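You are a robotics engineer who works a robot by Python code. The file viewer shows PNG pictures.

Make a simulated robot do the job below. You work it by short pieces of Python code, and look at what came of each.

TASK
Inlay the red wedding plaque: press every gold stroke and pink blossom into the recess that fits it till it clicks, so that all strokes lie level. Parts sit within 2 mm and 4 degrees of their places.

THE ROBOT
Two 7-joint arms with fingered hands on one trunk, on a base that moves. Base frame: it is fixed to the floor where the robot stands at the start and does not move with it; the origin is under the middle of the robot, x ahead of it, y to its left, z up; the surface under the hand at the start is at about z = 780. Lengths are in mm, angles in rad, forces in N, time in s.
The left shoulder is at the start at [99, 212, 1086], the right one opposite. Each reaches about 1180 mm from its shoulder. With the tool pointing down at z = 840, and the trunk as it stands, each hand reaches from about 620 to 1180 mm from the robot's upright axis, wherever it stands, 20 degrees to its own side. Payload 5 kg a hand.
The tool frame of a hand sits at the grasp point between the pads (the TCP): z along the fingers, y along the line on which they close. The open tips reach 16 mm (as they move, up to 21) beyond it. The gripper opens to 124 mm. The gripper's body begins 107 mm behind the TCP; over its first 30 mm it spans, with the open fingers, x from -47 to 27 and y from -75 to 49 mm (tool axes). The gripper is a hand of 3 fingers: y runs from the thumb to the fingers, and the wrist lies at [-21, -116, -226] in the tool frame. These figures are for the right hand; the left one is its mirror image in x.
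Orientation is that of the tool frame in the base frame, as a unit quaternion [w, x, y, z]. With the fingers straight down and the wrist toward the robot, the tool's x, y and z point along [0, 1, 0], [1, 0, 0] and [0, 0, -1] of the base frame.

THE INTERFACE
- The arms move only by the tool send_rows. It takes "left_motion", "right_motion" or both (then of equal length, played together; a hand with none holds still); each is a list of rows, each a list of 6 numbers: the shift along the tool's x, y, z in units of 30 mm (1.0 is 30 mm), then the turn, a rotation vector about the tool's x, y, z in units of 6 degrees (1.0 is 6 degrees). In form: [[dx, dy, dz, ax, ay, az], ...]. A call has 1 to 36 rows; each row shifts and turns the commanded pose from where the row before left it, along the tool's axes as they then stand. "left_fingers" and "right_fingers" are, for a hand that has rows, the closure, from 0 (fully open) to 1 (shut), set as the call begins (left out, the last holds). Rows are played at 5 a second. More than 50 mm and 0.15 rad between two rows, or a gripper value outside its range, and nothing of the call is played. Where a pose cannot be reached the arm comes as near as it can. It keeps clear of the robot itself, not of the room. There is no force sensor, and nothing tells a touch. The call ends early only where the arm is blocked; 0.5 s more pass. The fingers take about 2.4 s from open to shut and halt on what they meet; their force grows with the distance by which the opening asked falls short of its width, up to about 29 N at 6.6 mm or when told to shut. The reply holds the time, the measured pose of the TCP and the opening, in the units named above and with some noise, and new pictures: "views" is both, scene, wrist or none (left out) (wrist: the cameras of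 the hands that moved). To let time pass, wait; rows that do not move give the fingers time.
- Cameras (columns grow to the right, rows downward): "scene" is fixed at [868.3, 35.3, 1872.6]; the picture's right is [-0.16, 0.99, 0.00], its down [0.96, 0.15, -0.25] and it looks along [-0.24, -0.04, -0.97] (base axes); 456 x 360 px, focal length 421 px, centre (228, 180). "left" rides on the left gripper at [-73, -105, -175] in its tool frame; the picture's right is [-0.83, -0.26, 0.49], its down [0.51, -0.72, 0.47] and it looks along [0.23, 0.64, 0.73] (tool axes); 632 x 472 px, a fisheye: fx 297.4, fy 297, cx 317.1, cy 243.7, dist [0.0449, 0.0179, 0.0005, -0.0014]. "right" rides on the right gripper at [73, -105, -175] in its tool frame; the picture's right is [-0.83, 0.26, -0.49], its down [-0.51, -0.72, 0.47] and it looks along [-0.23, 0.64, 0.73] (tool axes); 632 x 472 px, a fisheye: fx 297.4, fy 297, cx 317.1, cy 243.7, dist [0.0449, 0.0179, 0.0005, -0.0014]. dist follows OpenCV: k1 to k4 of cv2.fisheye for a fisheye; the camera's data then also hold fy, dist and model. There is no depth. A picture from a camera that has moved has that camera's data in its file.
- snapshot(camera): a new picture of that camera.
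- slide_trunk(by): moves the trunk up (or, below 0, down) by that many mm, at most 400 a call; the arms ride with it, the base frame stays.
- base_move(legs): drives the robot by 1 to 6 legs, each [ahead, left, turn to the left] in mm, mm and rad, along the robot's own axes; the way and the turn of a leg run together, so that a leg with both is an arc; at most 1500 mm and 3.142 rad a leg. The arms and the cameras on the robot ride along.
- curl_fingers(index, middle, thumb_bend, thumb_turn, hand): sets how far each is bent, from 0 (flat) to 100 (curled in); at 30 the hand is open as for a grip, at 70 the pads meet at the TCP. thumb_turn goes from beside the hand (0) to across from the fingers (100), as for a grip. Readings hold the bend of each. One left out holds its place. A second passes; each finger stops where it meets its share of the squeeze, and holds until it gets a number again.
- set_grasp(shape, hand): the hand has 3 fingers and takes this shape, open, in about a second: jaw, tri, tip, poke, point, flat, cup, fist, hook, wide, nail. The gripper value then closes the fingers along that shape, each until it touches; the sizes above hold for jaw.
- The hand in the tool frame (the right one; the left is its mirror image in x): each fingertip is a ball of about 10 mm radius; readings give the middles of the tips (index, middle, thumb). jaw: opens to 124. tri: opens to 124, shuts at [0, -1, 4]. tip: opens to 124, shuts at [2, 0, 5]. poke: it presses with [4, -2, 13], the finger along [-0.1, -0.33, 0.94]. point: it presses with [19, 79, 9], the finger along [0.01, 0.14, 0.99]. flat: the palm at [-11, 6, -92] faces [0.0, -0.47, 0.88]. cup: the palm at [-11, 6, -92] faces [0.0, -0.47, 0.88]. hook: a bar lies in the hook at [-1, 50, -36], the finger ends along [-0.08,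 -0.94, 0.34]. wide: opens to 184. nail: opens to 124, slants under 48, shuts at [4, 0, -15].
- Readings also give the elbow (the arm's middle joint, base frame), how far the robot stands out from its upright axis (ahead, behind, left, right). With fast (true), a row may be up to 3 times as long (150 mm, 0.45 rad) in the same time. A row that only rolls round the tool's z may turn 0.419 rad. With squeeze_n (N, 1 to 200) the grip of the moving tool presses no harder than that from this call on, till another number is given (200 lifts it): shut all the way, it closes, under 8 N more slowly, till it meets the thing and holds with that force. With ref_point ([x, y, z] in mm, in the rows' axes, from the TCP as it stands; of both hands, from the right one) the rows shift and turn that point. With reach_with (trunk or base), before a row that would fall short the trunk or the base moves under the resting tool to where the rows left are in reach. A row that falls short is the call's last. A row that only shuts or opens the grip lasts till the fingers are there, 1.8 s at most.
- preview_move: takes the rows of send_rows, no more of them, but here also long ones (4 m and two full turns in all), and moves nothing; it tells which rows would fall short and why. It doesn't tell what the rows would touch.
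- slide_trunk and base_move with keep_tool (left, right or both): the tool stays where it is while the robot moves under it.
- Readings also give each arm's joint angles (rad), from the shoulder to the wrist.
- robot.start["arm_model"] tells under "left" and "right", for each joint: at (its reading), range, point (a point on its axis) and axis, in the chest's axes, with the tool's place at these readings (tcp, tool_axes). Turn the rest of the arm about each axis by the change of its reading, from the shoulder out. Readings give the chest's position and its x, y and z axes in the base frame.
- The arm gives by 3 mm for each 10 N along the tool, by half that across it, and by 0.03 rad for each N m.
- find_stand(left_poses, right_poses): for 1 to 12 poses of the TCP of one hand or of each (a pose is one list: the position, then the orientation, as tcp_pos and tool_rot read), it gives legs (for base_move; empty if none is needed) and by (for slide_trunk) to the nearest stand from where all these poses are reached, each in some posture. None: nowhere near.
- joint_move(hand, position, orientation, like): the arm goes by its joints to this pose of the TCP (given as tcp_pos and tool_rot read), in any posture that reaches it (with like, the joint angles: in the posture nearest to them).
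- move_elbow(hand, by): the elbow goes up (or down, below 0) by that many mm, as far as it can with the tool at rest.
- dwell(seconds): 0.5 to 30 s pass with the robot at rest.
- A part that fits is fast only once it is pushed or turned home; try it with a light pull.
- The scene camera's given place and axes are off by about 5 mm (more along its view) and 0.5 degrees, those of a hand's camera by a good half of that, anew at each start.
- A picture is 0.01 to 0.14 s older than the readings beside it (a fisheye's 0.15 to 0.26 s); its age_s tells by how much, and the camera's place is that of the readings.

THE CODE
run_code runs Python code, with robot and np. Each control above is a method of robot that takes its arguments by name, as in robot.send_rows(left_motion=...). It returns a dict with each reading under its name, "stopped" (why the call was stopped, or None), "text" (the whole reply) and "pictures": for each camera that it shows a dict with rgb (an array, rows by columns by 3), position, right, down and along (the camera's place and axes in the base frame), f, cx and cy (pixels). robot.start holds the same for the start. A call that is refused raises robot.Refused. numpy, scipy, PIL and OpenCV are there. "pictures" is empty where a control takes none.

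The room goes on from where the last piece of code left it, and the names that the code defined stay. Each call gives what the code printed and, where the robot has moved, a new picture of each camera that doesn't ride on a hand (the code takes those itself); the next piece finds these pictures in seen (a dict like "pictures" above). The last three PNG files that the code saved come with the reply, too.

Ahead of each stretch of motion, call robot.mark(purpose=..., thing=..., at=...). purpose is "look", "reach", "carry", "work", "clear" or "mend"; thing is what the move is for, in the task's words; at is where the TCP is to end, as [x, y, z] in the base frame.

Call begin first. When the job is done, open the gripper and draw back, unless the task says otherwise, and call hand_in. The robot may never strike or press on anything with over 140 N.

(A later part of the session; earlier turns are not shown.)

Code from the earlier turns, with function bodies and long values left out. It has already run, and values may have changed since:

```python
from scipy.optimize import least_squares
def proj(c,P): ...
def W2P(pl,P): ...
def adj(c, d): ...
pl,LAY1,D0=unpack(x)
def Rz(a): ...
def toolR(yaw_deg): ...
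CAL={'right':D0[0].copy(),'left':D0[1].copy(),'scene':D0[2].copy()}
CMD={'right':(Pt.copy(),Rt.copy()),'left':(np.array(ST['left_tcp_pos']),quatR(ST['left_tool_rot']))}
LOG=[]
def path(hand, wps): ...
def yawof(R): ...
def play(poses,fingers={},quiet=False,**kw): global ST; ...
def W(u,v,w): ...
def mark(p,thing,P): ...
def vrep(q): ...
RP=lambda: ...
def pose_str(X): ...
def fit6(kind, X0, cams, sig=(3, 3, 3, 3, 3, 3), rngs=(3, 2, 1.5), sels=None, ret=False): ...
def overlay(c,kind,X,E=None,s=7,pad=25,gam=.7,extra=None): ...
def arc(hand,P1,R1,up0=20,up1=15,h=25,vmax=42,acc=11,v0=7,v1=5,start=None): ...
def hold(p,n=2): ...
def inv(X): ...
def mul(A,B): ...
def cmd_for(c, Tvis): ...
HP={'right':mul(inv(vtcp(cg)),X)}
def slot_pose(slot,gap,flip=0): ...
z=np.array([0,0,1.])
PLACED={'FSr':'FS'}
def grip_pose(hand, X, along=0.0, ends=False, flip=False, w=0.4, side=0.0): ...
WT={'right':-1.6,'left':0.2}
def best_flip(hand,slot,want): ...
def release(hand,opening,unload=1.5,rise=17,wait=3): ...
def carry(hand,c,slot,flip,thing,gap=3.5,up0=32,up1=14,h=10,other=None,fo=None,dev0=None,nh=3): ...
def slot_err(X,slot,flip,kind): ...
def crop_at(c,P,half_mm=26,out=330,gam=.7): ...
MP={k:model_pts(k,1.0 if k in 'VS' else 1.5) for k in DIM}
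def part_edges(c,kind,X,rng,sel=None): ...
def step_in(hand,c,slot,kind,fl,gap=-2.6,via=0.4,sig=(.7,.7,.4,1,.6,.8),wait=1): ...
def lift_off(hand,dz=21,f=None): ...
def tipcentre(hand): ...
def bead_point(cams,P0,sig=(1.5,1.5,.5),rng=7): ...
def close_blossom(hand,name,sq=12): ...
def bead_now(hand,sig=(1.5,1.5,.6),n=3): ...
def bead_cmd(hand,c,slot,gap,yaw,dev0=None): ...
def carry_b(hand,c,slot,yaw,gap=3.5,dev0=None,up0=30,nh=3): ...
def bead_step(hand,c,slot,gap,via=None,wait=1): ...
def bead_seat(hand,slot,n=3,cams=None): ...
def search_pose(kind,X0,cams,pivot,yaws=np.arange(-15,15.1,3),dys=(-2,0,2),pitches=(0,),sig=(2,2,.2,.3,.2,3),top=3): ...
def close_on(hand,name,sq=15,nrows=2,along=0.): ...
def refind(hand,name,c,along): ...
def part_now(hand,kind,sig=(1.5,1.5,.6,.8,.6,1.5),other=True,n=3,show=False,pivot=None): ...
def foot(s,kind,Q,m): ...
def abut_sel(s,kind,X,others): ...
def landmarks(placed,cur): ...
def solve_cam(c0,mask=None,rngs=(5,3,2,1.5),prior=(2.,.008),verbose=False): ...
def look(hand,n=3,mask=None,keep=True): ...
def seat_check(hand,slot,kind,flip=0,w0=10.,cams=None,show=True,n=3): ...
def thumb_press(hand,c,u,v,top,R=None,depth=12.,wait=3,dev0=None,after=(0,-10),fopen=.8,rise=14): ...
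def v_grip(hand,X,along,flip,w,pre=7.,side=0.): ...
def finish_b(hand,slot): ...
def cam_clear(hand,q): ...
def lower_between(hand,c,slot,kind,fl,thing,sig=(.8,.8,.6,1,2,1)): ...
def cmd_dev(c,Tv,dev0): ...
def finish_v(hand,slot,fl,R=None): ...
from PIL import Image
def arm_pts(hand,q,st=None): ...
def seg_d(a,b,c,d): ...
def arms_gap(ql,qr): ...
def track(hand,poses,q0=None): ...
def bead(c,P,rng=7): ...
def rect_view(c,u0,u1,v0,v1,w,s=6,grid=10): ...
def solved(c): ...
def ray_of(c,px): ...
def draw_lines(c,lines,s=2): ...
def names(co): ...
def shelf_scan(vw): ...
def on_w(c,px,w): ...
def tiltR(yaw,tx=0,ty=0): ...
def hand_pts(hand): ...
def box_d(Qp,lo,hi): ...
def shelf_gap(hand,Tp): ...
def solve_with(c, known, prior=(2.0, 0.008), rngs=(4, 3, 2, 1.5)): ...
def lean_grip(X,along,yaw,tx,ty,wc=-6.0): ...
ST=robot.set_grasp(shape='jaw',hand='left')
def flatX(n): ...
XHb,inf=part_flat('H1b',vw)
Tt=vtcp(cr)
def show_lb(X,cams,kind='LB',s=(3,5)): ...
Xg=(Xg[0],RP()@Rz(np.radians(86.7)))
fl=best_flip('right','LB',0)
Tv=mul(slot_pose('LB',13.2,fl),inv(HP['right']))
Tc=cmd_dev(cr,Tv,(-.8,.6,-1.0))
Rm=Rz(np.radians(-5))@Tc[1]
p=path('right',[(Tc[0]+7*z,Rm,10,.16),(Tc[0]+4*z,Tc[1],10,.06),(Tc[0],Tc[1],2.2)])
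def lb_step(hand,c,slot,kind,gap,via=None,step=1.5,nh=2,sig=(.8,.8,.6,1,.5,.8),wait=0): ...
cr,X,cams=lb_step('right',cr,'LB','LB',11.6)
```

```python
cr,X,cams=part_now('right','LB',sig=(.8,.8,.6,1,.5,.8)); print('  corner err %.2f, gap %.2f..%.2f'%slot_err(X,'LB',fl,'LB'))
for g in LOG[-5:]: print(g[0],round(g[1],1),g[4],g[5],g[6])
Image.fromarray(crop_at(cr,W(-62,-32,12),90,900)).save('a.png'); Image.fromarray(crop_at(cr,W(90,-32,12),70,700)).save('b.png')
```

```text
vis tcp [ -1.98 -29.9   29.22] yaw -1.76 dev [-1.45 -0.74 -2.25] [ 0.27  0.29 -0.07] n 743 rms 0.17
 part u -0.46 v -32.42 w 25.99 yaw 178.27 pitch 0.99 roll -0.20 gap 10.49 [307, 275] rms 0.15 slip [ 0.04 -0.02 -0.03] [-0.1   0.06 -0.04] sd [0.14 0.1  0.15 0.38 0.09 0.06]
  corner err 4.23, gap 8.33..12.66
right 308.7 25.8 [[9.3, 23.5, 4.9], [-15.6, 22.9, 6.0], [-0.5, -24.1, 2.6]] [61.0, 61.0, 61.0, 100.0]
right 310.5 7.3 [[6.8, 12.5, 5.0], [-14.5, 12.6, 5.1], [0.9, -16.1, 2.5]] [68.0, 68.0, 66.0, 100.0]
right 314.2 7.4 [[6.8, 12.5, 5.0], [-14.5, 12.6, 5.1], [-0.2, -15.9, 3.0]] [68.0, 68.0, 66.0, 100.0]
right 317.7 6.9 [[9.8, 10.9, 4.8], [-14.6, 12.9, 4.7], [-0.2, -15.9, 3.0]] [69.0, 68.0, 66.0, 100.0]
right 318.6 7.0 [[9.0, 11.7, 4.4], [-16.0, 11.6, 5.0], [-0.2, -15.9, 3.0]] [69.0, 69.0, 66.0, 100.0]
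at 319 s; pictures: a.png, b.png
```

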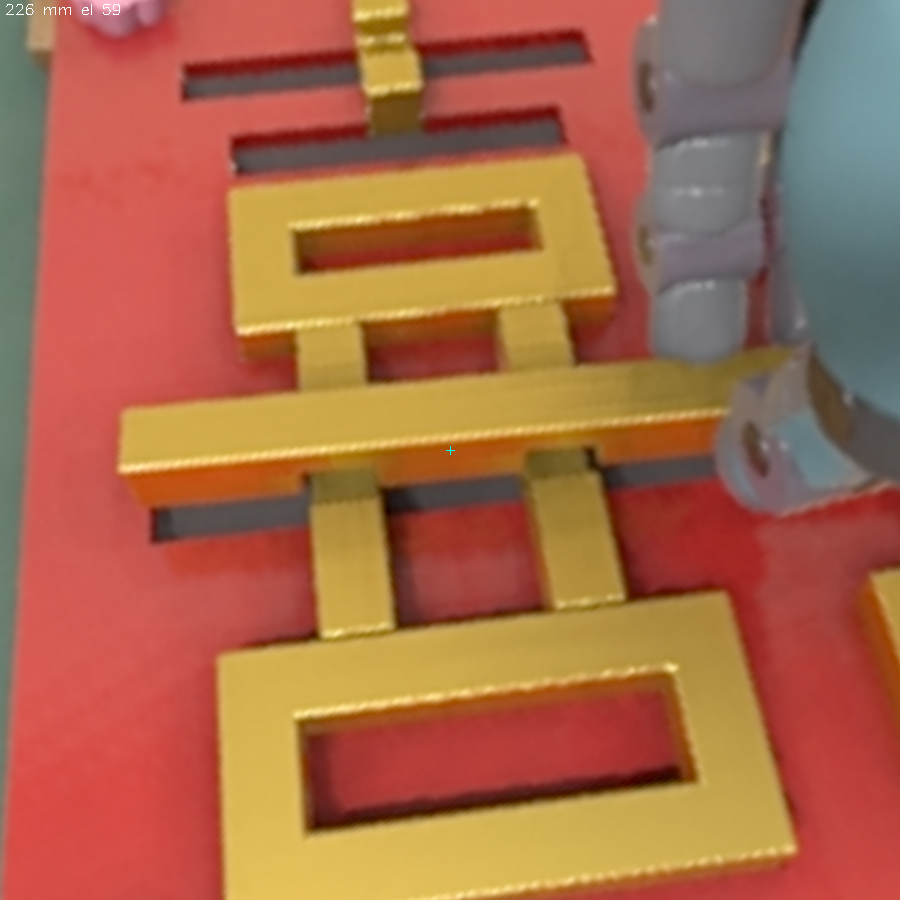

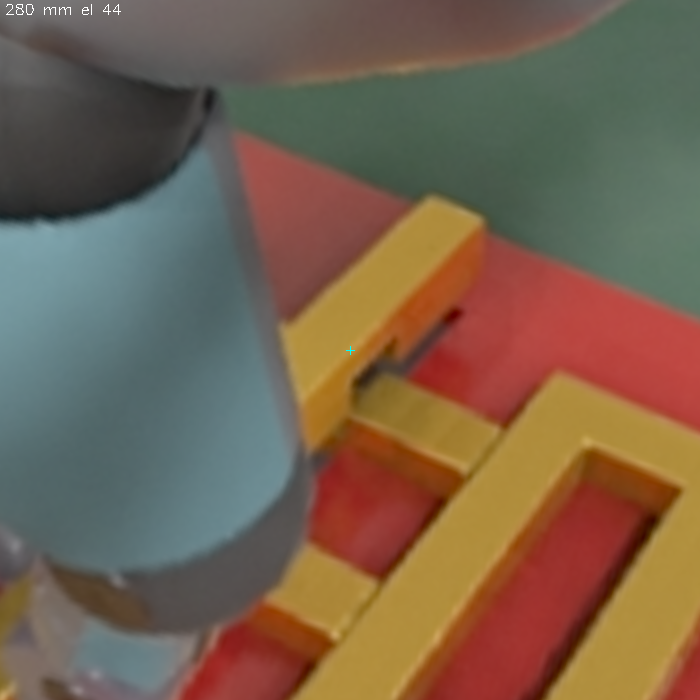

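```python
Tb=cmd_for(cr,mul(slot_pose('LB',11.0,fl),inv(HP['right'])))
play({'right':hold(path('right',[(Tb[0],Tb[1],1.5,.012)]),2)},quiet=True)
cr,X,cams=part_now('right','LB',sig=(.8,.8,.6,1,.5,.8)); print('  corner err %.2f, gap %.2f..%.2f'%slot_err(X,'LB',fl,'LB')); show_lb(X,cams); print(ST['right_fingertips'])
```

```text
vis tcp [ -0.9  -28.33  30.72] yaw -0.28 dev [-0.82  0.35 -1.28] [ 0.11  0.34 -0.3 ] n 741 rms 0.17
 part u 0.99 v -30.83 w 27.57 yaw 178.73 pitch -0.34 roll -0.13 gap 12.07 [308, 245] rms 0.15 slip [-0.36  0.01  0.09] [-0.23 -0.46 -1.04] sd [0.14 0.1  0.16 0.38 0.09 0.06]
  corner err 3.86, gap 11.32..12.83
[[8.8, 11.4, 4.7], [-16.0, 11.6, 5.0], [-0.2, -15.9, 3.0]]
at 320 s; pictures: scene, a.png, b.png
```

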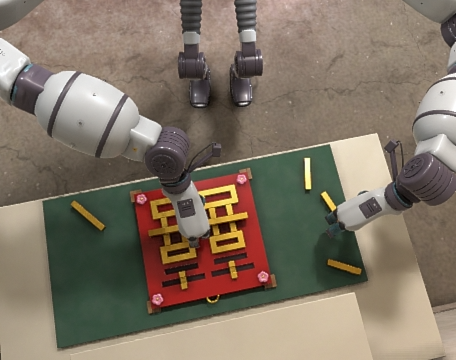

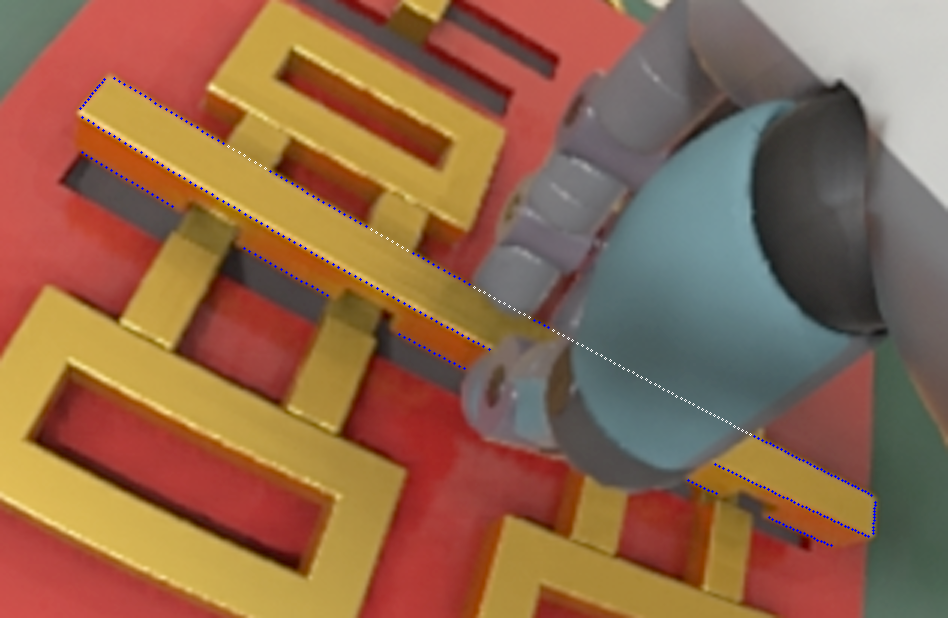

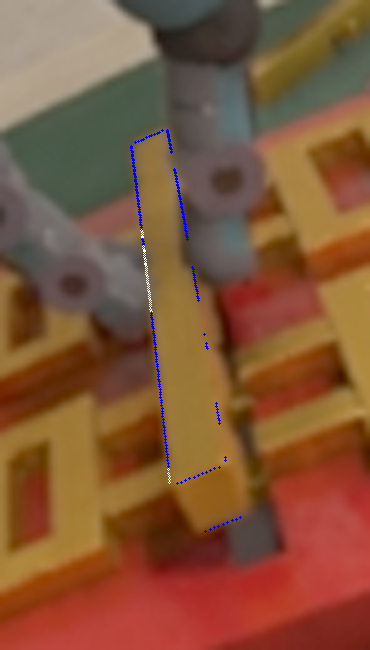

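```python
Tv=mul(slot_pose('LB',11.0,fl),inv(HP['right'])); Tb=cmd_dev(cr,Tv,(-1.15,-.3,-1.9)); Tb=(Tb[0],Rz(np.radians(.3))@Tb[1])
play({'right':hold(path('right',[(Tb[0],Tb[1],1.5,.012)]),3)},quiet=True)
cr,X,cams=part_now('right','LB',sig=(.8,.8,.6,1,.5,.8)); print('  corner err %.2f, gap %.2f..%.2f'%slot_err(X,'LB',fl,'LB')); show_lb(X,cams); print(ST['right_fingertips'])
```

```text
vis tcp [ -1.82 -28.33  29.83] yaw 1.42 dev [-1.    0.81 -1.7 ] [-0.01  0.24 -0.18] n 747 rms 0.16
 part u 0.22 v -30.87 w 26.85 yaw -179.56 pitch 0.11 roll -0.04 gap 11.35 [308, 252] rms 0.13 slip [-0.04  0.1   0.14] [ 0.01 -0.04  0.02] sd [0.14 0.09 0.15 0.38 0.09 0.06]
  corner err 1.99, gap 11.11..11.58
[[8.8, 11.4, 4.7], [-16.0, 11.6, 5.0], [-0.2, -15.9, 3.0]]
at 321 s; pictures: scene, a.png, b.png
```

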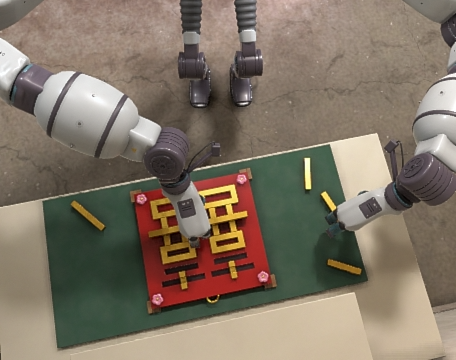

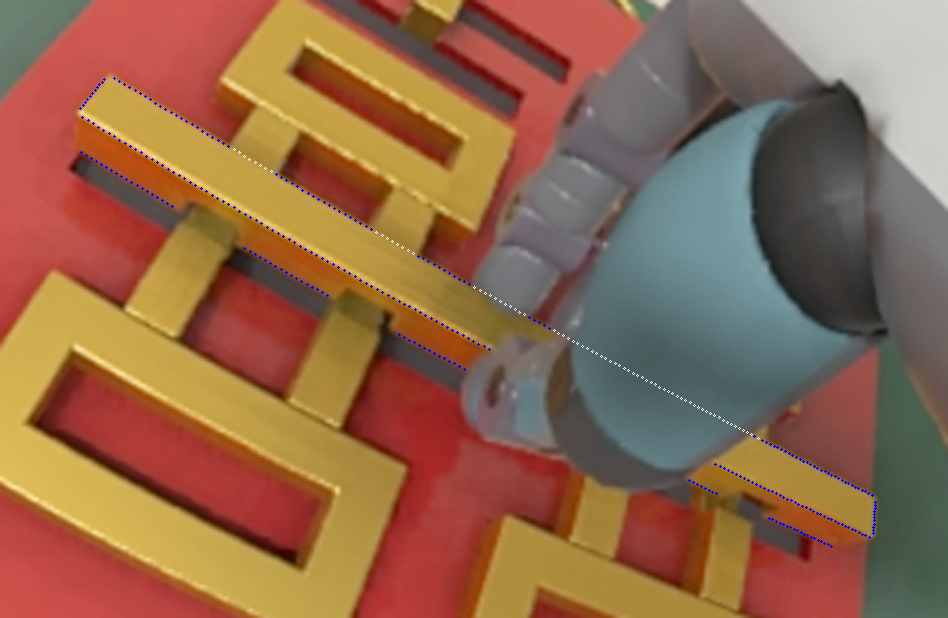

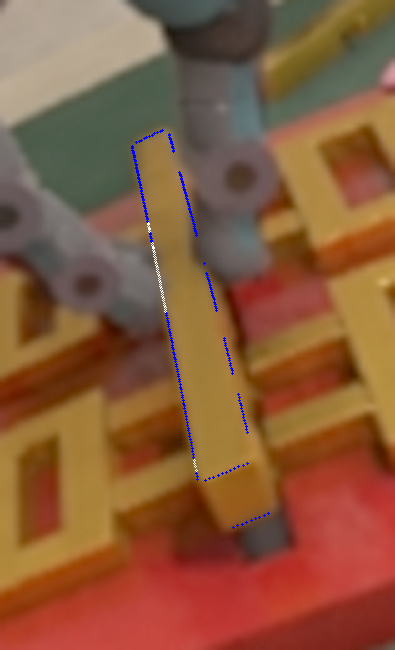

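```python
cr,X,cams=lb_step('right',cr,'LB','LB',4.2,via=10.9,wait=1)
```

```text
vis tcp [ -1.97 -29.84  23.68] yaw 0.91 dev [-0.96  0.3  -0.7 ] [-0.11  0.16 -0.25] n 756 rms 0.14
 part u 0.08 v -32.41 w 20.72 yaw 179.94 pitch 0.10 roll -0.12 gap 5.22 [306, 281] rms 0.16 slip [-0.03  0.    0.02] [-0.08 -0.02  0.01] sd [0.14 0.09 0.15 0.38 0.09 0.06]
  corner err 0.60, gap 4.99..5.44
at 323 s; pictures: scene, a.png, b.png
```

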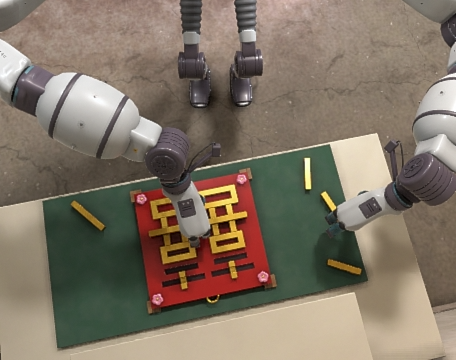

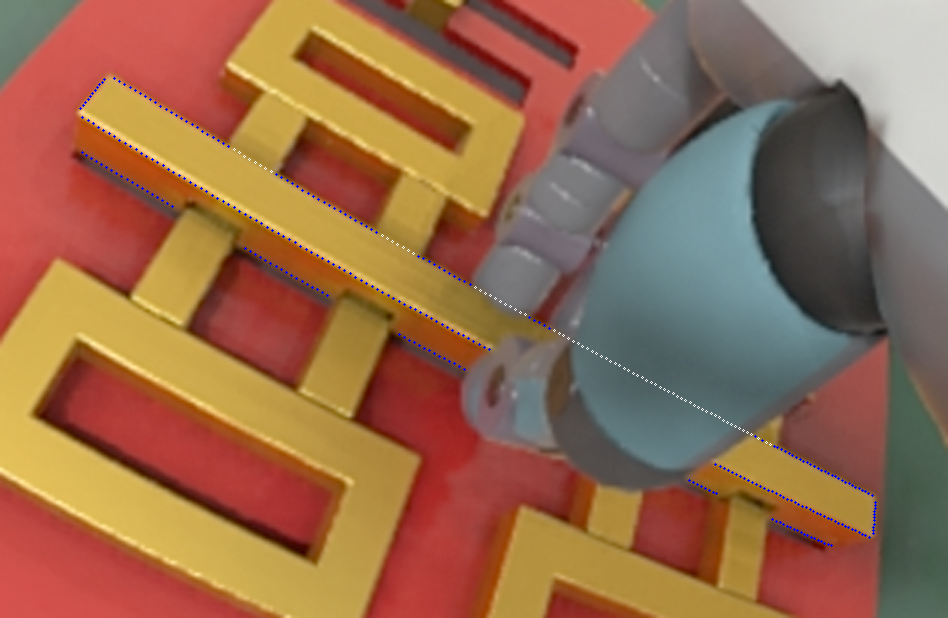

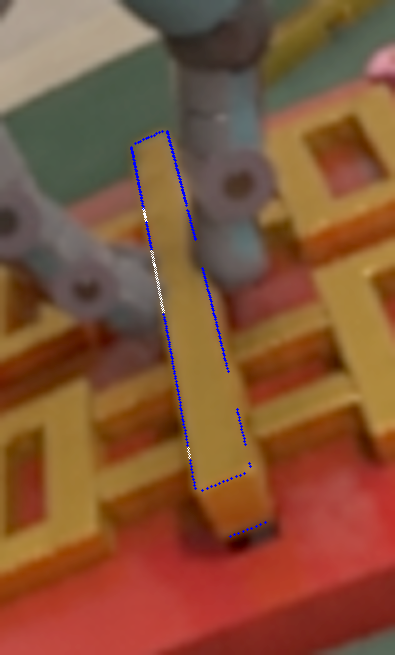

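```python
Tv=mul(slot_pose('LB',-1.7,fl),inv(HP['right'])); Tb=cmd_dev(cr,Tv,(-.96,.5,-1.1)); Pc_,Rc_=CMD['right']
Ta=(np.r_[Tb[0][:2],Pc_[2]-1.2],Tb[1])
play({'right':hold(path('right',[(Ta[0],Ta[1],3),(Tb[0],Tb[1],1.4)]),2)},quiet=True)
cr,X,cams=part_now('right','LB',sig=(.8,.8,.6,1,.5,.8)); print('  corner err %.2f, gap %.2f..%.2f'%slot_err(X,'LB',fl,'LB')); show_lb(X,cams)
```

```text
vis tcp [ -2.41 -29.31  16.53] yaw 0.85 dev [-1.32  0.52 -1.33] [-0.13  0.01 -0.37] n 766 rms 0.15
 part u -0.46 v -31.90 w 13.64 yaw 179.94 pitch 0.80 roll -0.42 gap -1.86 [224, 250] rms 0.15 slip [0.09 0.02 0.07] [-0.29  0.72  0.07] sd [0.14 0.1  0.15 0.47 0.09 0.06]
  corner err 0.26, gap -3.65..-0.07
at 325 s; pictures: scene, a.png, b.png
```

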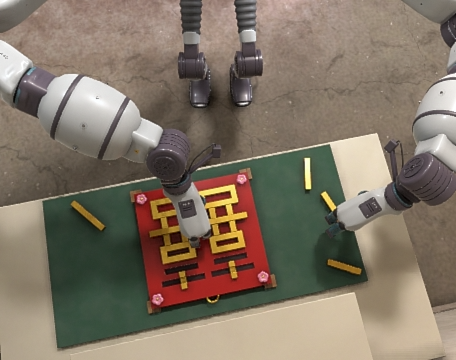

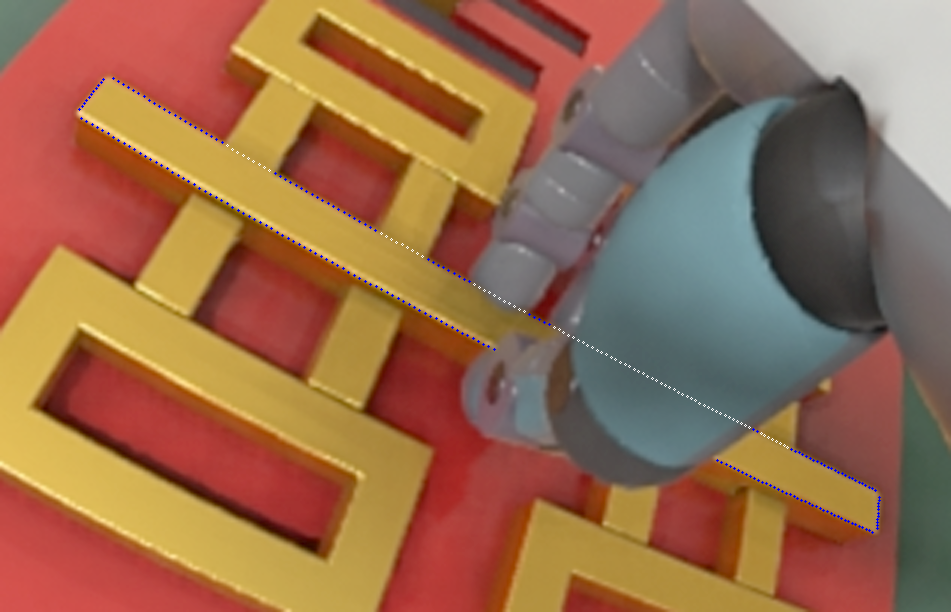

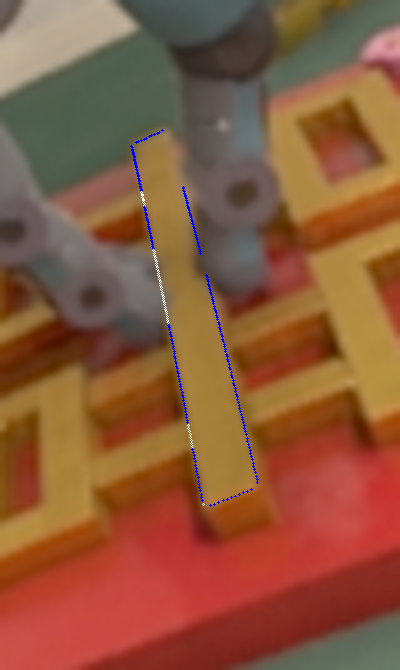

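```python
cr=look('right',8,keep=False); cl=look('left',8,keep=False)
X3,inf=fit6('LB',X,[cr,cl],(1,1,1,2,1,1)); print(pose_str(X3),inf['n'],inf['rms'])
for s_ in (-1,1): print(W2P(pl,X3[0]+X3[1]@[s_*124,0,-15.5]))
Image.fromarray(np.hstack([rect_view(c_,95,140,-55,-10,0,s=15,grid=10) for c_ in (cr,cl)])).save('a.png')
Image.fromarray(crop_at(cr,W(112,-32,5),35,900)).save('b.png')
```

```text
u -0.48 v -31.92 w 13.66 yaw 179.92 pitch 0.84 roll -0.51 [224, 261] 0.15553131383875368
[123.73 -31.96  -0.02]
[-124.24  -31.61   -3.66]
at 325 s; pictures: a.png, b.png
```

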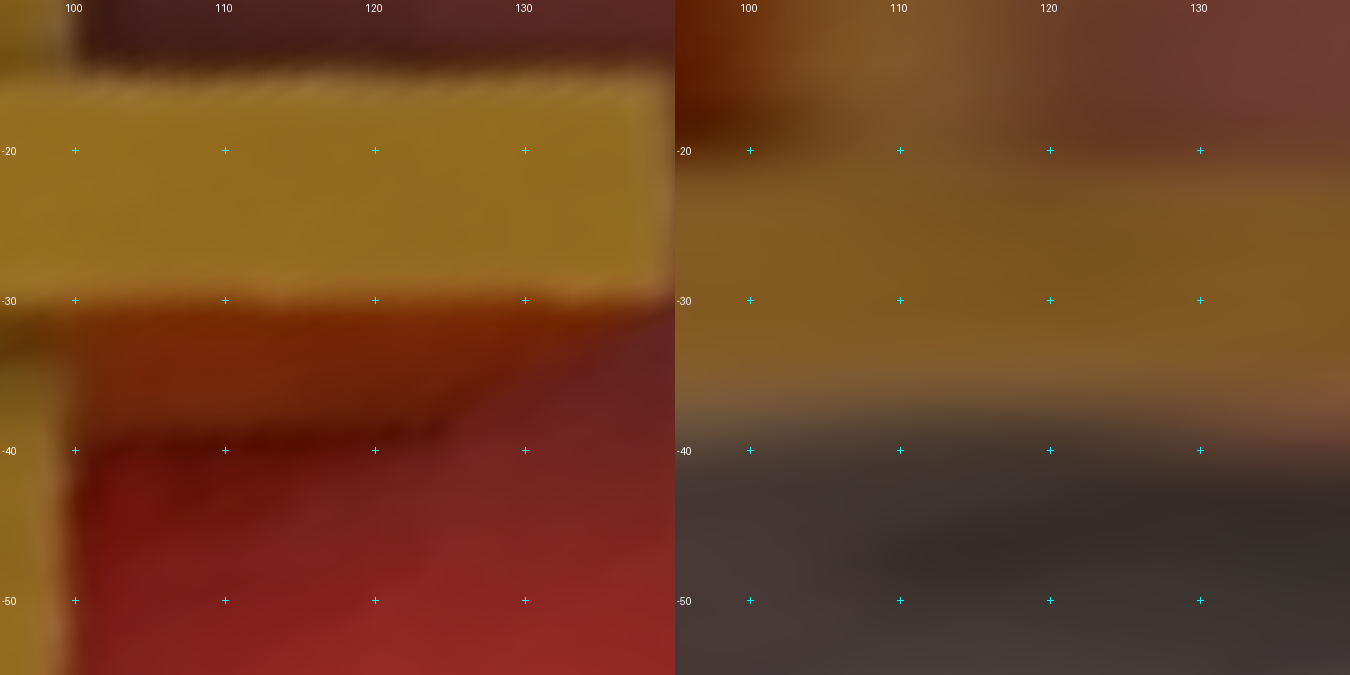

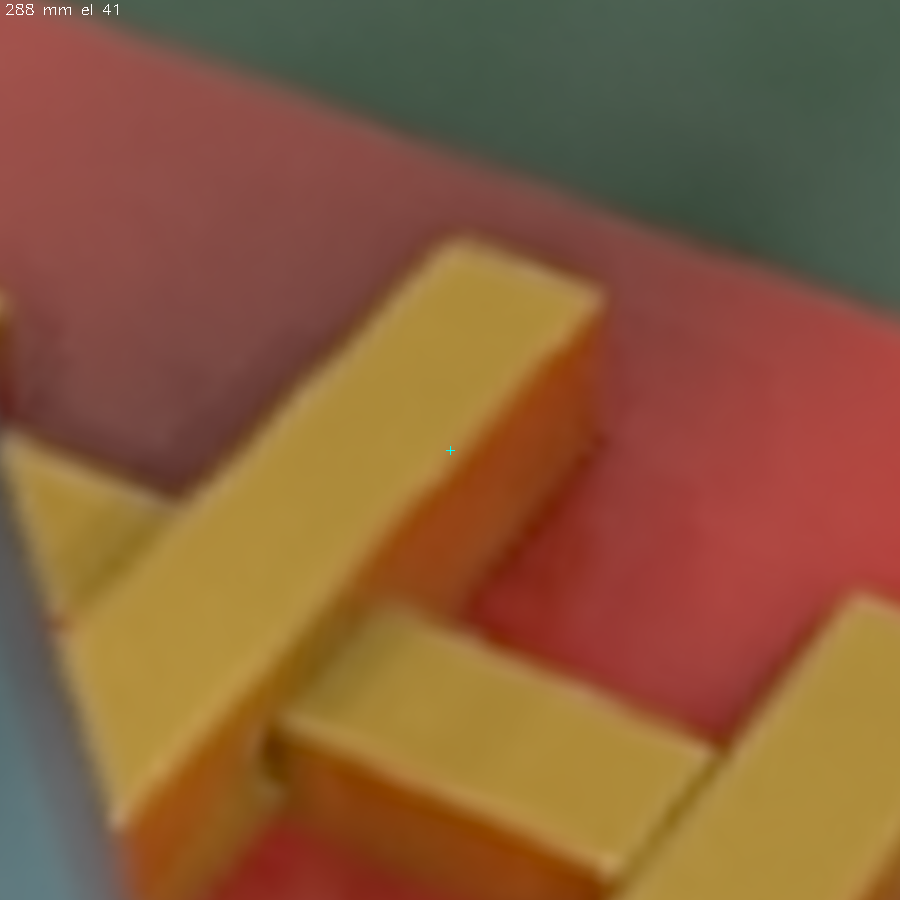

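```python
release('right',23,unload=0.3,rise=17,wait=3)
cams,X=seat_check('right','LB','LB',fl,10.7,n=3,show=False); show_lb(X,cams); print(slot_err(X,'LB',fl,'LB'))
X3,inf=fit6('LB',X,cams,(1,1,3,1,1.5,.5),rngs=(4,3,2,1.5)); print(pose_str(X3),inf['n'],inf['rms'])
```

```text
right t=327.3 tcp [ -2.67 -29.38  36.58] yaw 0.93 dev [-1.58  0.44  1.42] [-0.08 -0.05 -0.29] w 23.2 tips [[8.2, 22.5, 4.9], [-15.5, 21.4, 4.6], [0.2, -21.8, 3.2]]  
LB u -0.21 v -31.93 w 10.66 yaw -179.89 pitch 0.01 roll -0.85 [191, 248] rms 0.17 sd [0.17 0.56 0.1 ]
(np.float64(0.4361276499868465), np.float64(-4.974280517197457), np.float64(-4.701181967504773))
u -0.24 v -31.90 w 10.65 yaw -179.90 pitch 0.03 roll -0.95 [231, 294] 0.16629275254745673
at 327 s; pictures: scene, a.png, b.png
```

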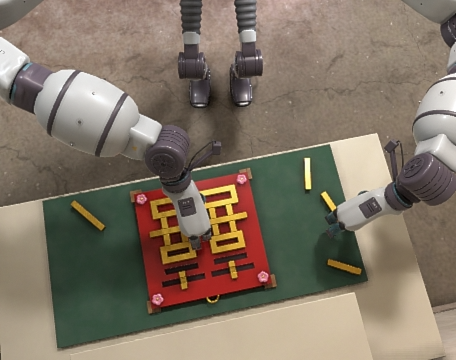

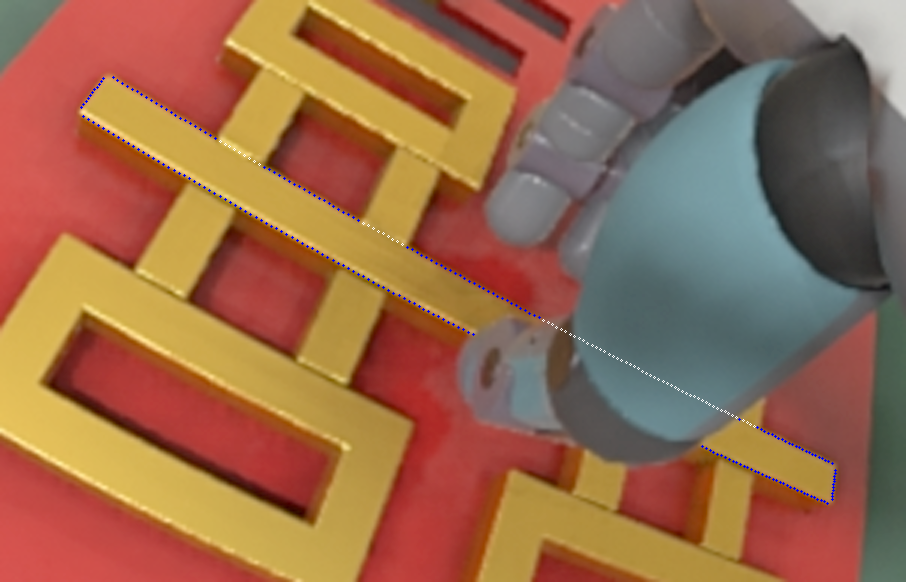

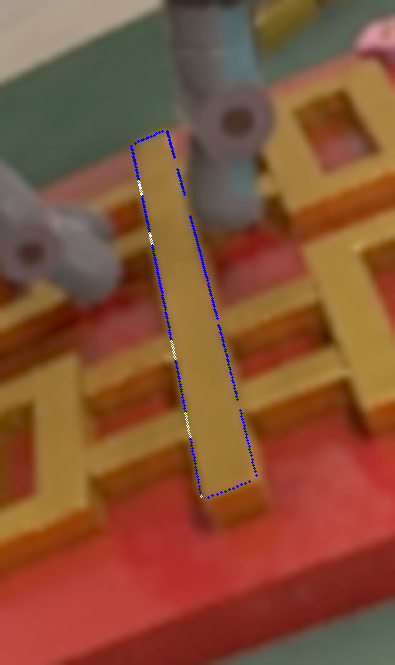

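```python
thumb_press('right',cams[0],0,-31.9,10.,R=toolR(0.9),after=(0,-8),rise=12,depth=13,dev0=(-1.0,.4,-1.0),wait=3)
cams,X=seat_check('right','LB','LB',fl,10.,n=3,show=False); show_lb(X,cams); print(slot_err(X,'LB',fl,'LB'))
```

```text
press: give 13.7 mm [[8.2, 5.9, 4.9], [-15.0, 6.6, 3.9], [-1.1, -10.2, 2.8]]
LB u 0.03 v -31.90 w 9.56 yaw -179.87 pitch 0.03 roll -0.85 [189, 247] rms 0.15 sd [0.18 0.6  0.1 ]
(np.float64(0.5056437695529601), np.float64(-6.108137051995207), np.float64(-5.769489711068296))
at 331 s; pictures: scene, a.png, b.png
```

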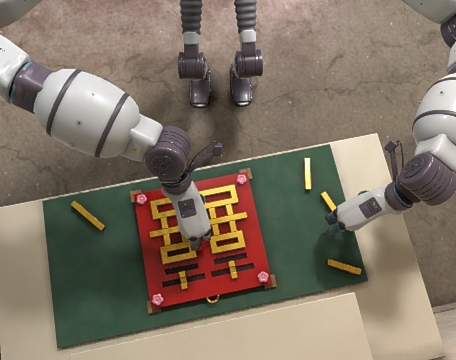

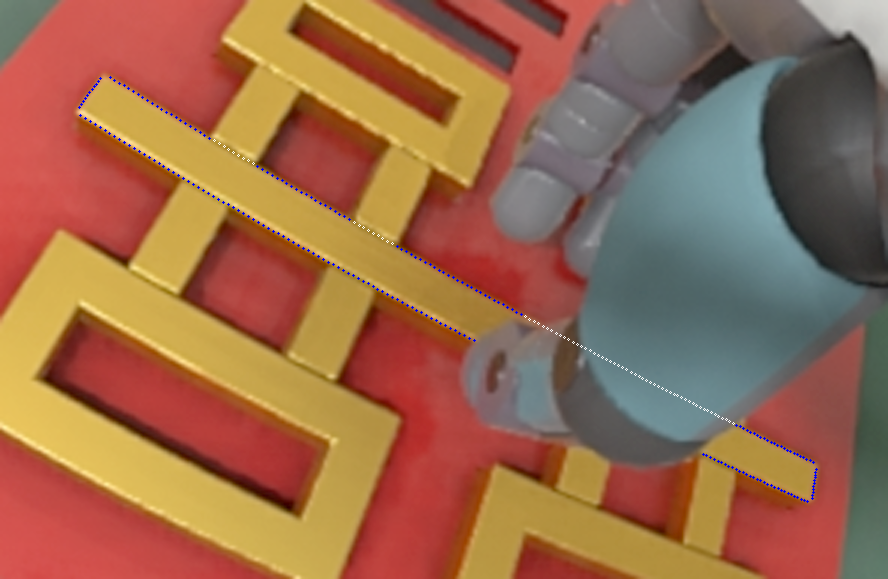

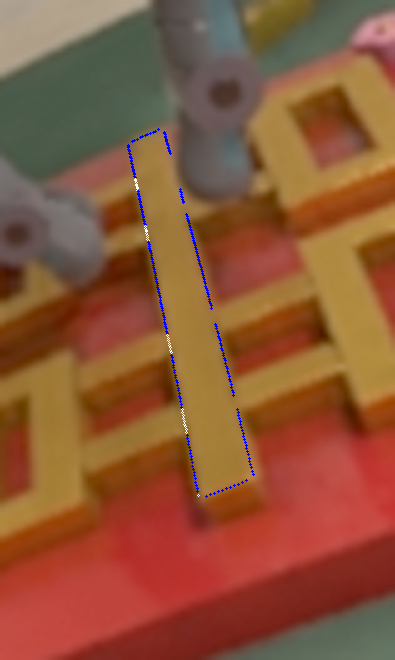

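```python
PLACED['LB']='LB'; CUR={}
cr,cl=cams
def solve_t(c,known,rngs=(5,4,3,2,1.5)):
    # camera place from loose parts of known pose; its axes as the readings give them
    raw=c['raw']; c0=adj(raw,CAL[raw['cam']]); t=np.zeros(3)
    for rng in rngs:
        ca=adj(c0,np.r_[t,0,0,0]); O=[]
        for kind,X in known:
            e2,n2,o2,b2,s2=part_edges(ca,kind,X,rng); O.append(((X[0]+MP[kind]['P']@X[1].T)[o2],e2[o2],n2[o2],b2[o2]))
        Pa,ea,na,ba=[np.concatenate(a) for a in zip(*O)]
        f=lambda t: np.r_[(np.sum((proj(adj(c0,np.r_[t,0,0,0]),Pa)-ea)*na,1)-ba)/.45,t/3]
        s=least_squares(f,t,loss='cauchy'); t=s.x
    q=adj(c0,np.r_[t,0,0,0]); q['nfit']=len(Pa); q['rms']=float(np.median(np.abs(s.fun[:-3]*.45))*1.48); q['dd']=np.r_[t,0,0,0]; q['raw']=raw; return q
Tv=grip_pose('right',XHb,along=29,w=25); print(W2P(pl,Tv[0]),yawof(Tv[1]))
p=arc('right',*Tv,up0=4,up1=12,h=6); qs=track('right',p); print(len(p),qs[-1],cam_clear('right',qs[-1]),[np.round(W2P(pl,a[0])) for a in p])
mark('reach','gold crossbar stroke',Tv[0])
play({'right':hold(p,2)},{'right':1-26/124})
cr=look('right',3,keep=False); vrep(cr); cr=solve_t(cr,[('H1',XHb)]); vrep(cr)
Image.fromarray(overlay(cr,'H1',XHb,part_edges(cr,'H1',XHb,2),s=5)).save('a.png')
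```

```text
[ 292.65 -136.45   25.  ] -50.619876370740656
13 [ 2.03  1.15 -1.43  2.03  0.86 -1.6   1.58] 107.51142821576988 [array([  4., -32.,  44.]), array([ 17., -37.,  46.]), array([ 37., -44.,  46.]), array([ 63., -53.,  47.]), array([ 96., -65.,  47.]), array([134., -79.,  47.]), array([173., -93.,  47.]), array([ 211., -107.,   46.]), array([ 242., -118.,   44.]), array([ 268., -127.,   43.]), array([ 286., -134.,   40.]), array([ 293., -136.,   31.]), array([ 293., -136.,   25.])]
right t=334.2 tcp [ 291.9  -136.43   25.58] yaw -50.34 dev [-0.75  0.02  0.58] [ 0.06 -0.1   0.28] w 24.7 tips [[7.4, 23.5, 5.1], [-15.0, 22.2, 5.2], [0.1, -23.8, 2.8]]  
 vis tcp [ 290.74 -137.69   22.53] yaw -50.36 dev [-1.91 -1.24 -2.47] [ 0.15 -0.1   0.26] n 163 rms 0.18
 vis tcp [ 291.9  -136.34   21.09] yaw -50.32 dev [-0.75  0.11 -3.91] [-0.15  0.03  0.3 ] n 177 rms 0.22
at 334 s; pictures: scene, a.png
```

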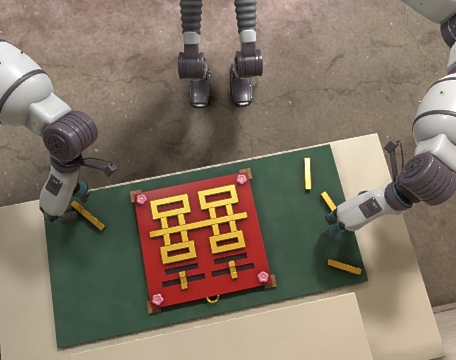

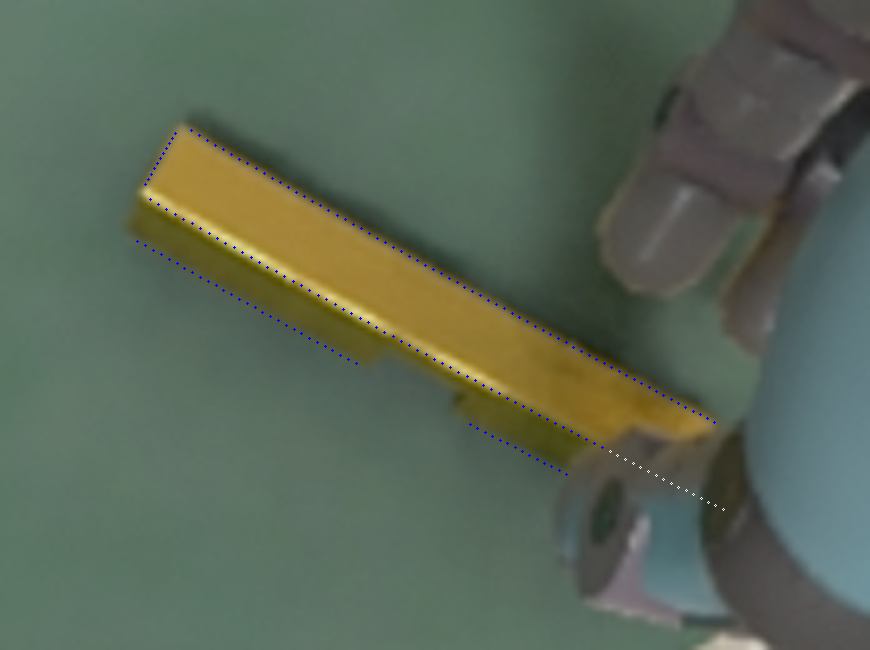

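```python
Tv=grip_pose('right',XHb,along=29,w=WT['right']+2.2); Tc=cmd_dev(cr,(Tv[0]+.5*z,Tv[1]),(-1.2,-.4,-2.4))
play({'right':hold(path('right',[(Tc[0]+12*z,Tc[1],7),(Tc[0]+5*z,Tc[1],4),(Tc[0],Tc[1],2.6)]),2)})
cr=look('right',3,keep=False); vrep(cr); cr2=solve_with(cr,[('H1',XHb)],prior=(2.,.003)); vrep(cr2); vrep(solve_t(cr,[('H1',XHb)])); print(W2P(pl,Tv[0]))
cl=look('left',3,keep=False)
Image.fromarray(crop_at(cr,XHb[0],80,800)).save('a.png'); Image.fromarray(crop_at(cl,W(285,-130,0),120,700)).save('b.png')
```

```text
right t=335.9 tcp [ 293.02 -136.85    1.88] yaw -50.76 dev [-0.83 -0.8  -1.62] [0.26 0.   0.17] w 24.7 tips [[7.4, 23.5, 5.1], [-15.0, 22.2, 5.2], [0.1, -23.8, 2.8]]  
 vis tcp [ 291.95 -137.31    0.14] yaw -50.80 dev [-1.9  -1.26 -3.36] [ 0.49 -0.08  0.12] n 104 rms 0.14
 vis tcp [ 292.16 -137.13    1.78] yaw -50.75 dev [-1.69 -1.09 -1.72] [ 0.07 -0.19  0.18] n 284 rms 0.26
 vis tcp [ 292.83 -136.44    0.12] yaw -50.82 dev [-1.02 -0.39 -3.38] [0.31 0.01 0.1 ] n 178 rms 0.21
[ 292.65 -136.45    0.6 ]
at 336 s; pictures: scene, a.png, b.png
```

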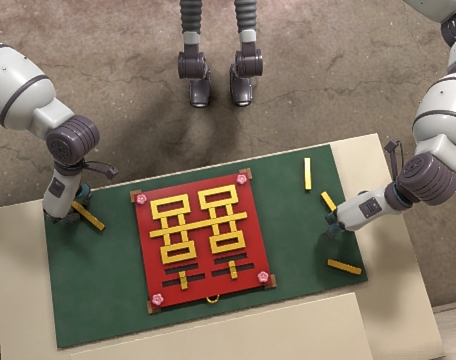

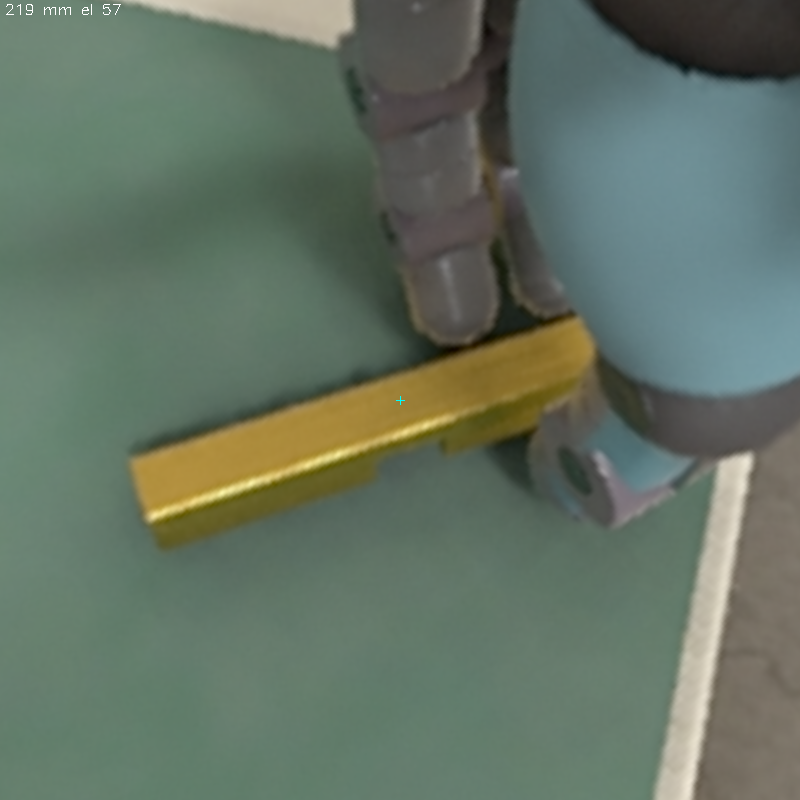

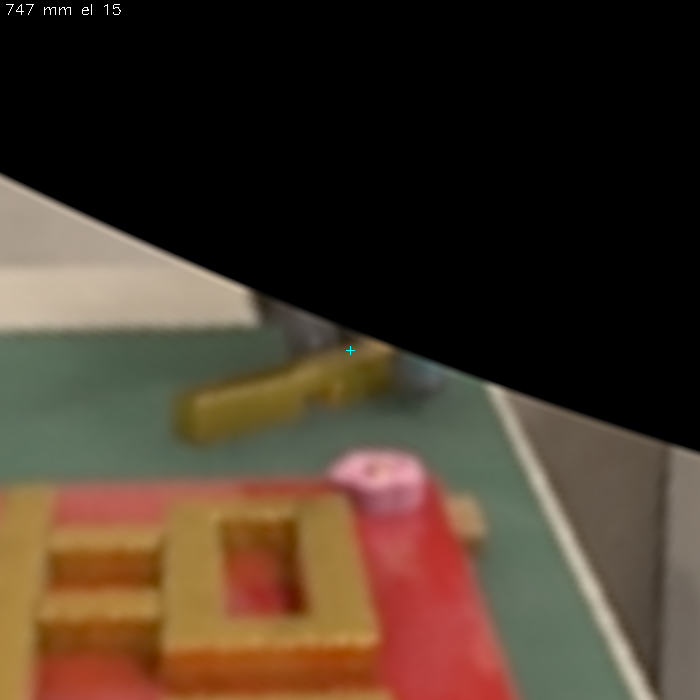

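```python
cr,X,inf=close_on('right','H1b',sq=22,along=29)
assert inf['n'][0]>100 and inf['rms']<.4 and 4<ST['right_width']<15
fl=best_flip('right','H1r',0); CUR={'H1r':'H1'}
Tv=mul(slot_pose('H1r',15,fl),inv(HP['right'])); print(fl,yawof(Tv[1]),W2P(pl,Tv[0])); assert abs(yawof(Tv[1]))<8
carry('right',cr,'H1r',fl,'gold crossbar stroke',gap=15,up0=40,up1=10,h=6,dev0=(-.6,.4,-1.8),nh=3)
cr,X,cams=part_now('right','H1',sig=(2,2,1.5,1.5,2,2),pivot=29); print('  corner err %.2f, gap %.2f..%.2f'%slot_err(X,'H1r',fl,'H1')); show_lb(X,cams,'H1',(5,7)); print(HP['right'][0])
```

```text
right t=337.4 tcp [ 292.99 -136.95    1.88] yaw -50.76 dev [-0.87 -0.9  -1.62] [0.26 0.   0.17] w 9.1 tips [[7.4, 13.1, 4.5], [-15.7, 13.4, 4.8], [0.3, -15.9, 3.2]]  
 vis tcp [ 291.95 -137.44    0.07] yaw -50.80 dev [-1.9  -1.4  -3.43] [ 0.47 -0.07  0.12] n 104 rms 0.15
H1b u 271.84 v -116.31 w -2.49 yaw -51.96 pitch 0.02 roll -0.08 [154] rms 0.11  in hand [29.06 -2.22  2.87]
0 1.1582575287837074 [90.98 96.86 33.08]
right t=340.9 tcp [90.84 95.05 34.28] yaw 0.85 dev [-0.75 -1.41 -0.6 ] [ 0.27  0.37 -0.19] w 9.0 tips [[9.0, 11.5, 4.5], [-15.7, 13.4, 4.8], [0.3, -15.9, 3.2]]  
 vis tcp [90.54 95.88 33.84] yaw 0.81 dev [-1.04 -0.58 -1.03] [ 0.17  0.41 -0.23] n 725 rms 0.21
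 part u 60.92 v 93.17 w 30.73 yaw -0.32 pitch -0.42 roll -1.27 gap 15.23 [148, 139] rms 0.14 slip [-0.58 -0.05 -0.5 ] [-0.71 -0.3   0.02] sd [0.14 0.36 0.6  0.53 0.78 0.48]
  corner err 1.52, gap 14.69..15.79
[29.64 -2.25  3.37]
at 341 s; pictures: scene, c.png, a.png, b.png
```

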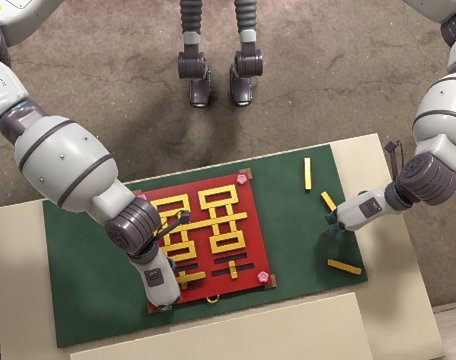

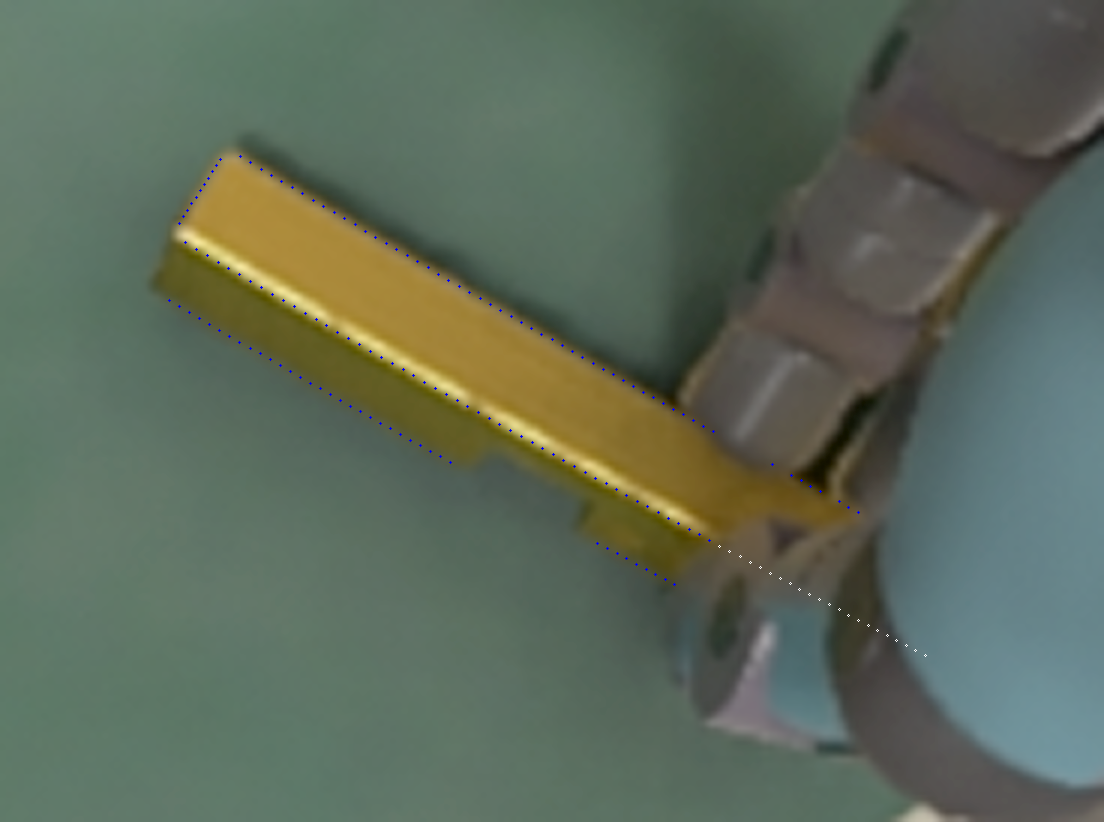

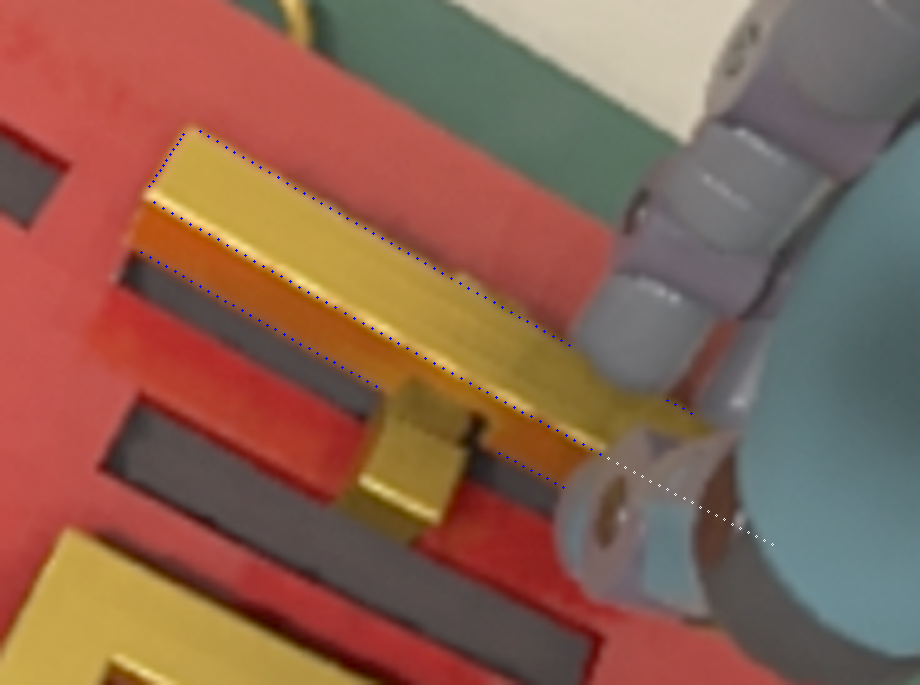

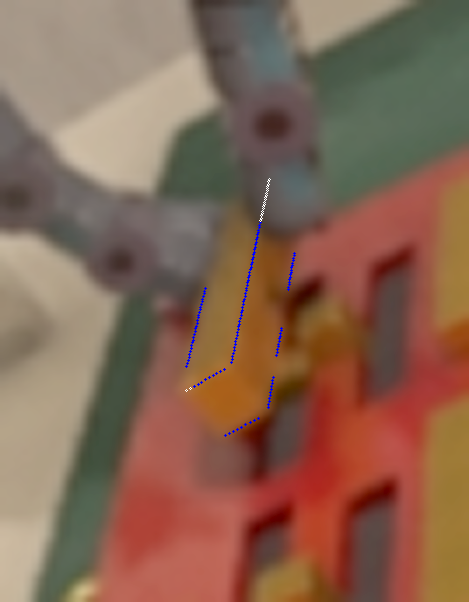

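```python
mark('work','gold crossbar stroke into its recess',CMD['right'][0]-17*z)
cr,X,cams=lb_step('right',cr,'H1r','H1',11.8,step=2,sig=(.8,.8,.5,1,.6,.8))
e,g0,g1=slot_err(X,'H1r',fl,'H1')
if e<1.2:
    cr,X,cams=lb_step('right',cr,'H1r','H1',4.0,via=min(11.2,(g0+g1)/2),wait=0 if e<.6 else 1,sig=(.8,.8,.5,1,.6,.8))
```

```text
vis tcp [90.4  97.42 29.77] yaw 1.34 dev [-2.23 -0.02 -1.52] [-0.05  0.49 -0.03] n 711 rms 0.20
 part u 60.82 v 94.43 w 26.83 yaw 0.28 pitch -0.03 roll -0.32 gap 11.33 [145, 148] rms 0.13 slip [ 0.03 -0.06  0.1 ] [-0.17  0.15  0.07] sd [0.14 0.22 0.35 0.49 0.42 0.28]
  corner err 1.16, gap 11.26..11.39
 vis tcp [92.95 97.   22.67] yaw 1.27 dev [-0.82  0.1  -1.29] [-0.17  0.35  0.18] n 706 rms 0.21
 part u 63.48 v 93.86 w 19.09 yaw 0.06 pitch -0.65 roll 1.17 gap 3.59 [139, 147] rms 0.11 slip [ 0.1  -0.21 -0.55] [ 1.08 -0.49 -0.15] sd [0.14 0.22 0.35 0.5  0.43 0.28]
  corner err 1.72, gap 2.84..4.35
at 344 s; pictures: scene, a.png, b.png
```

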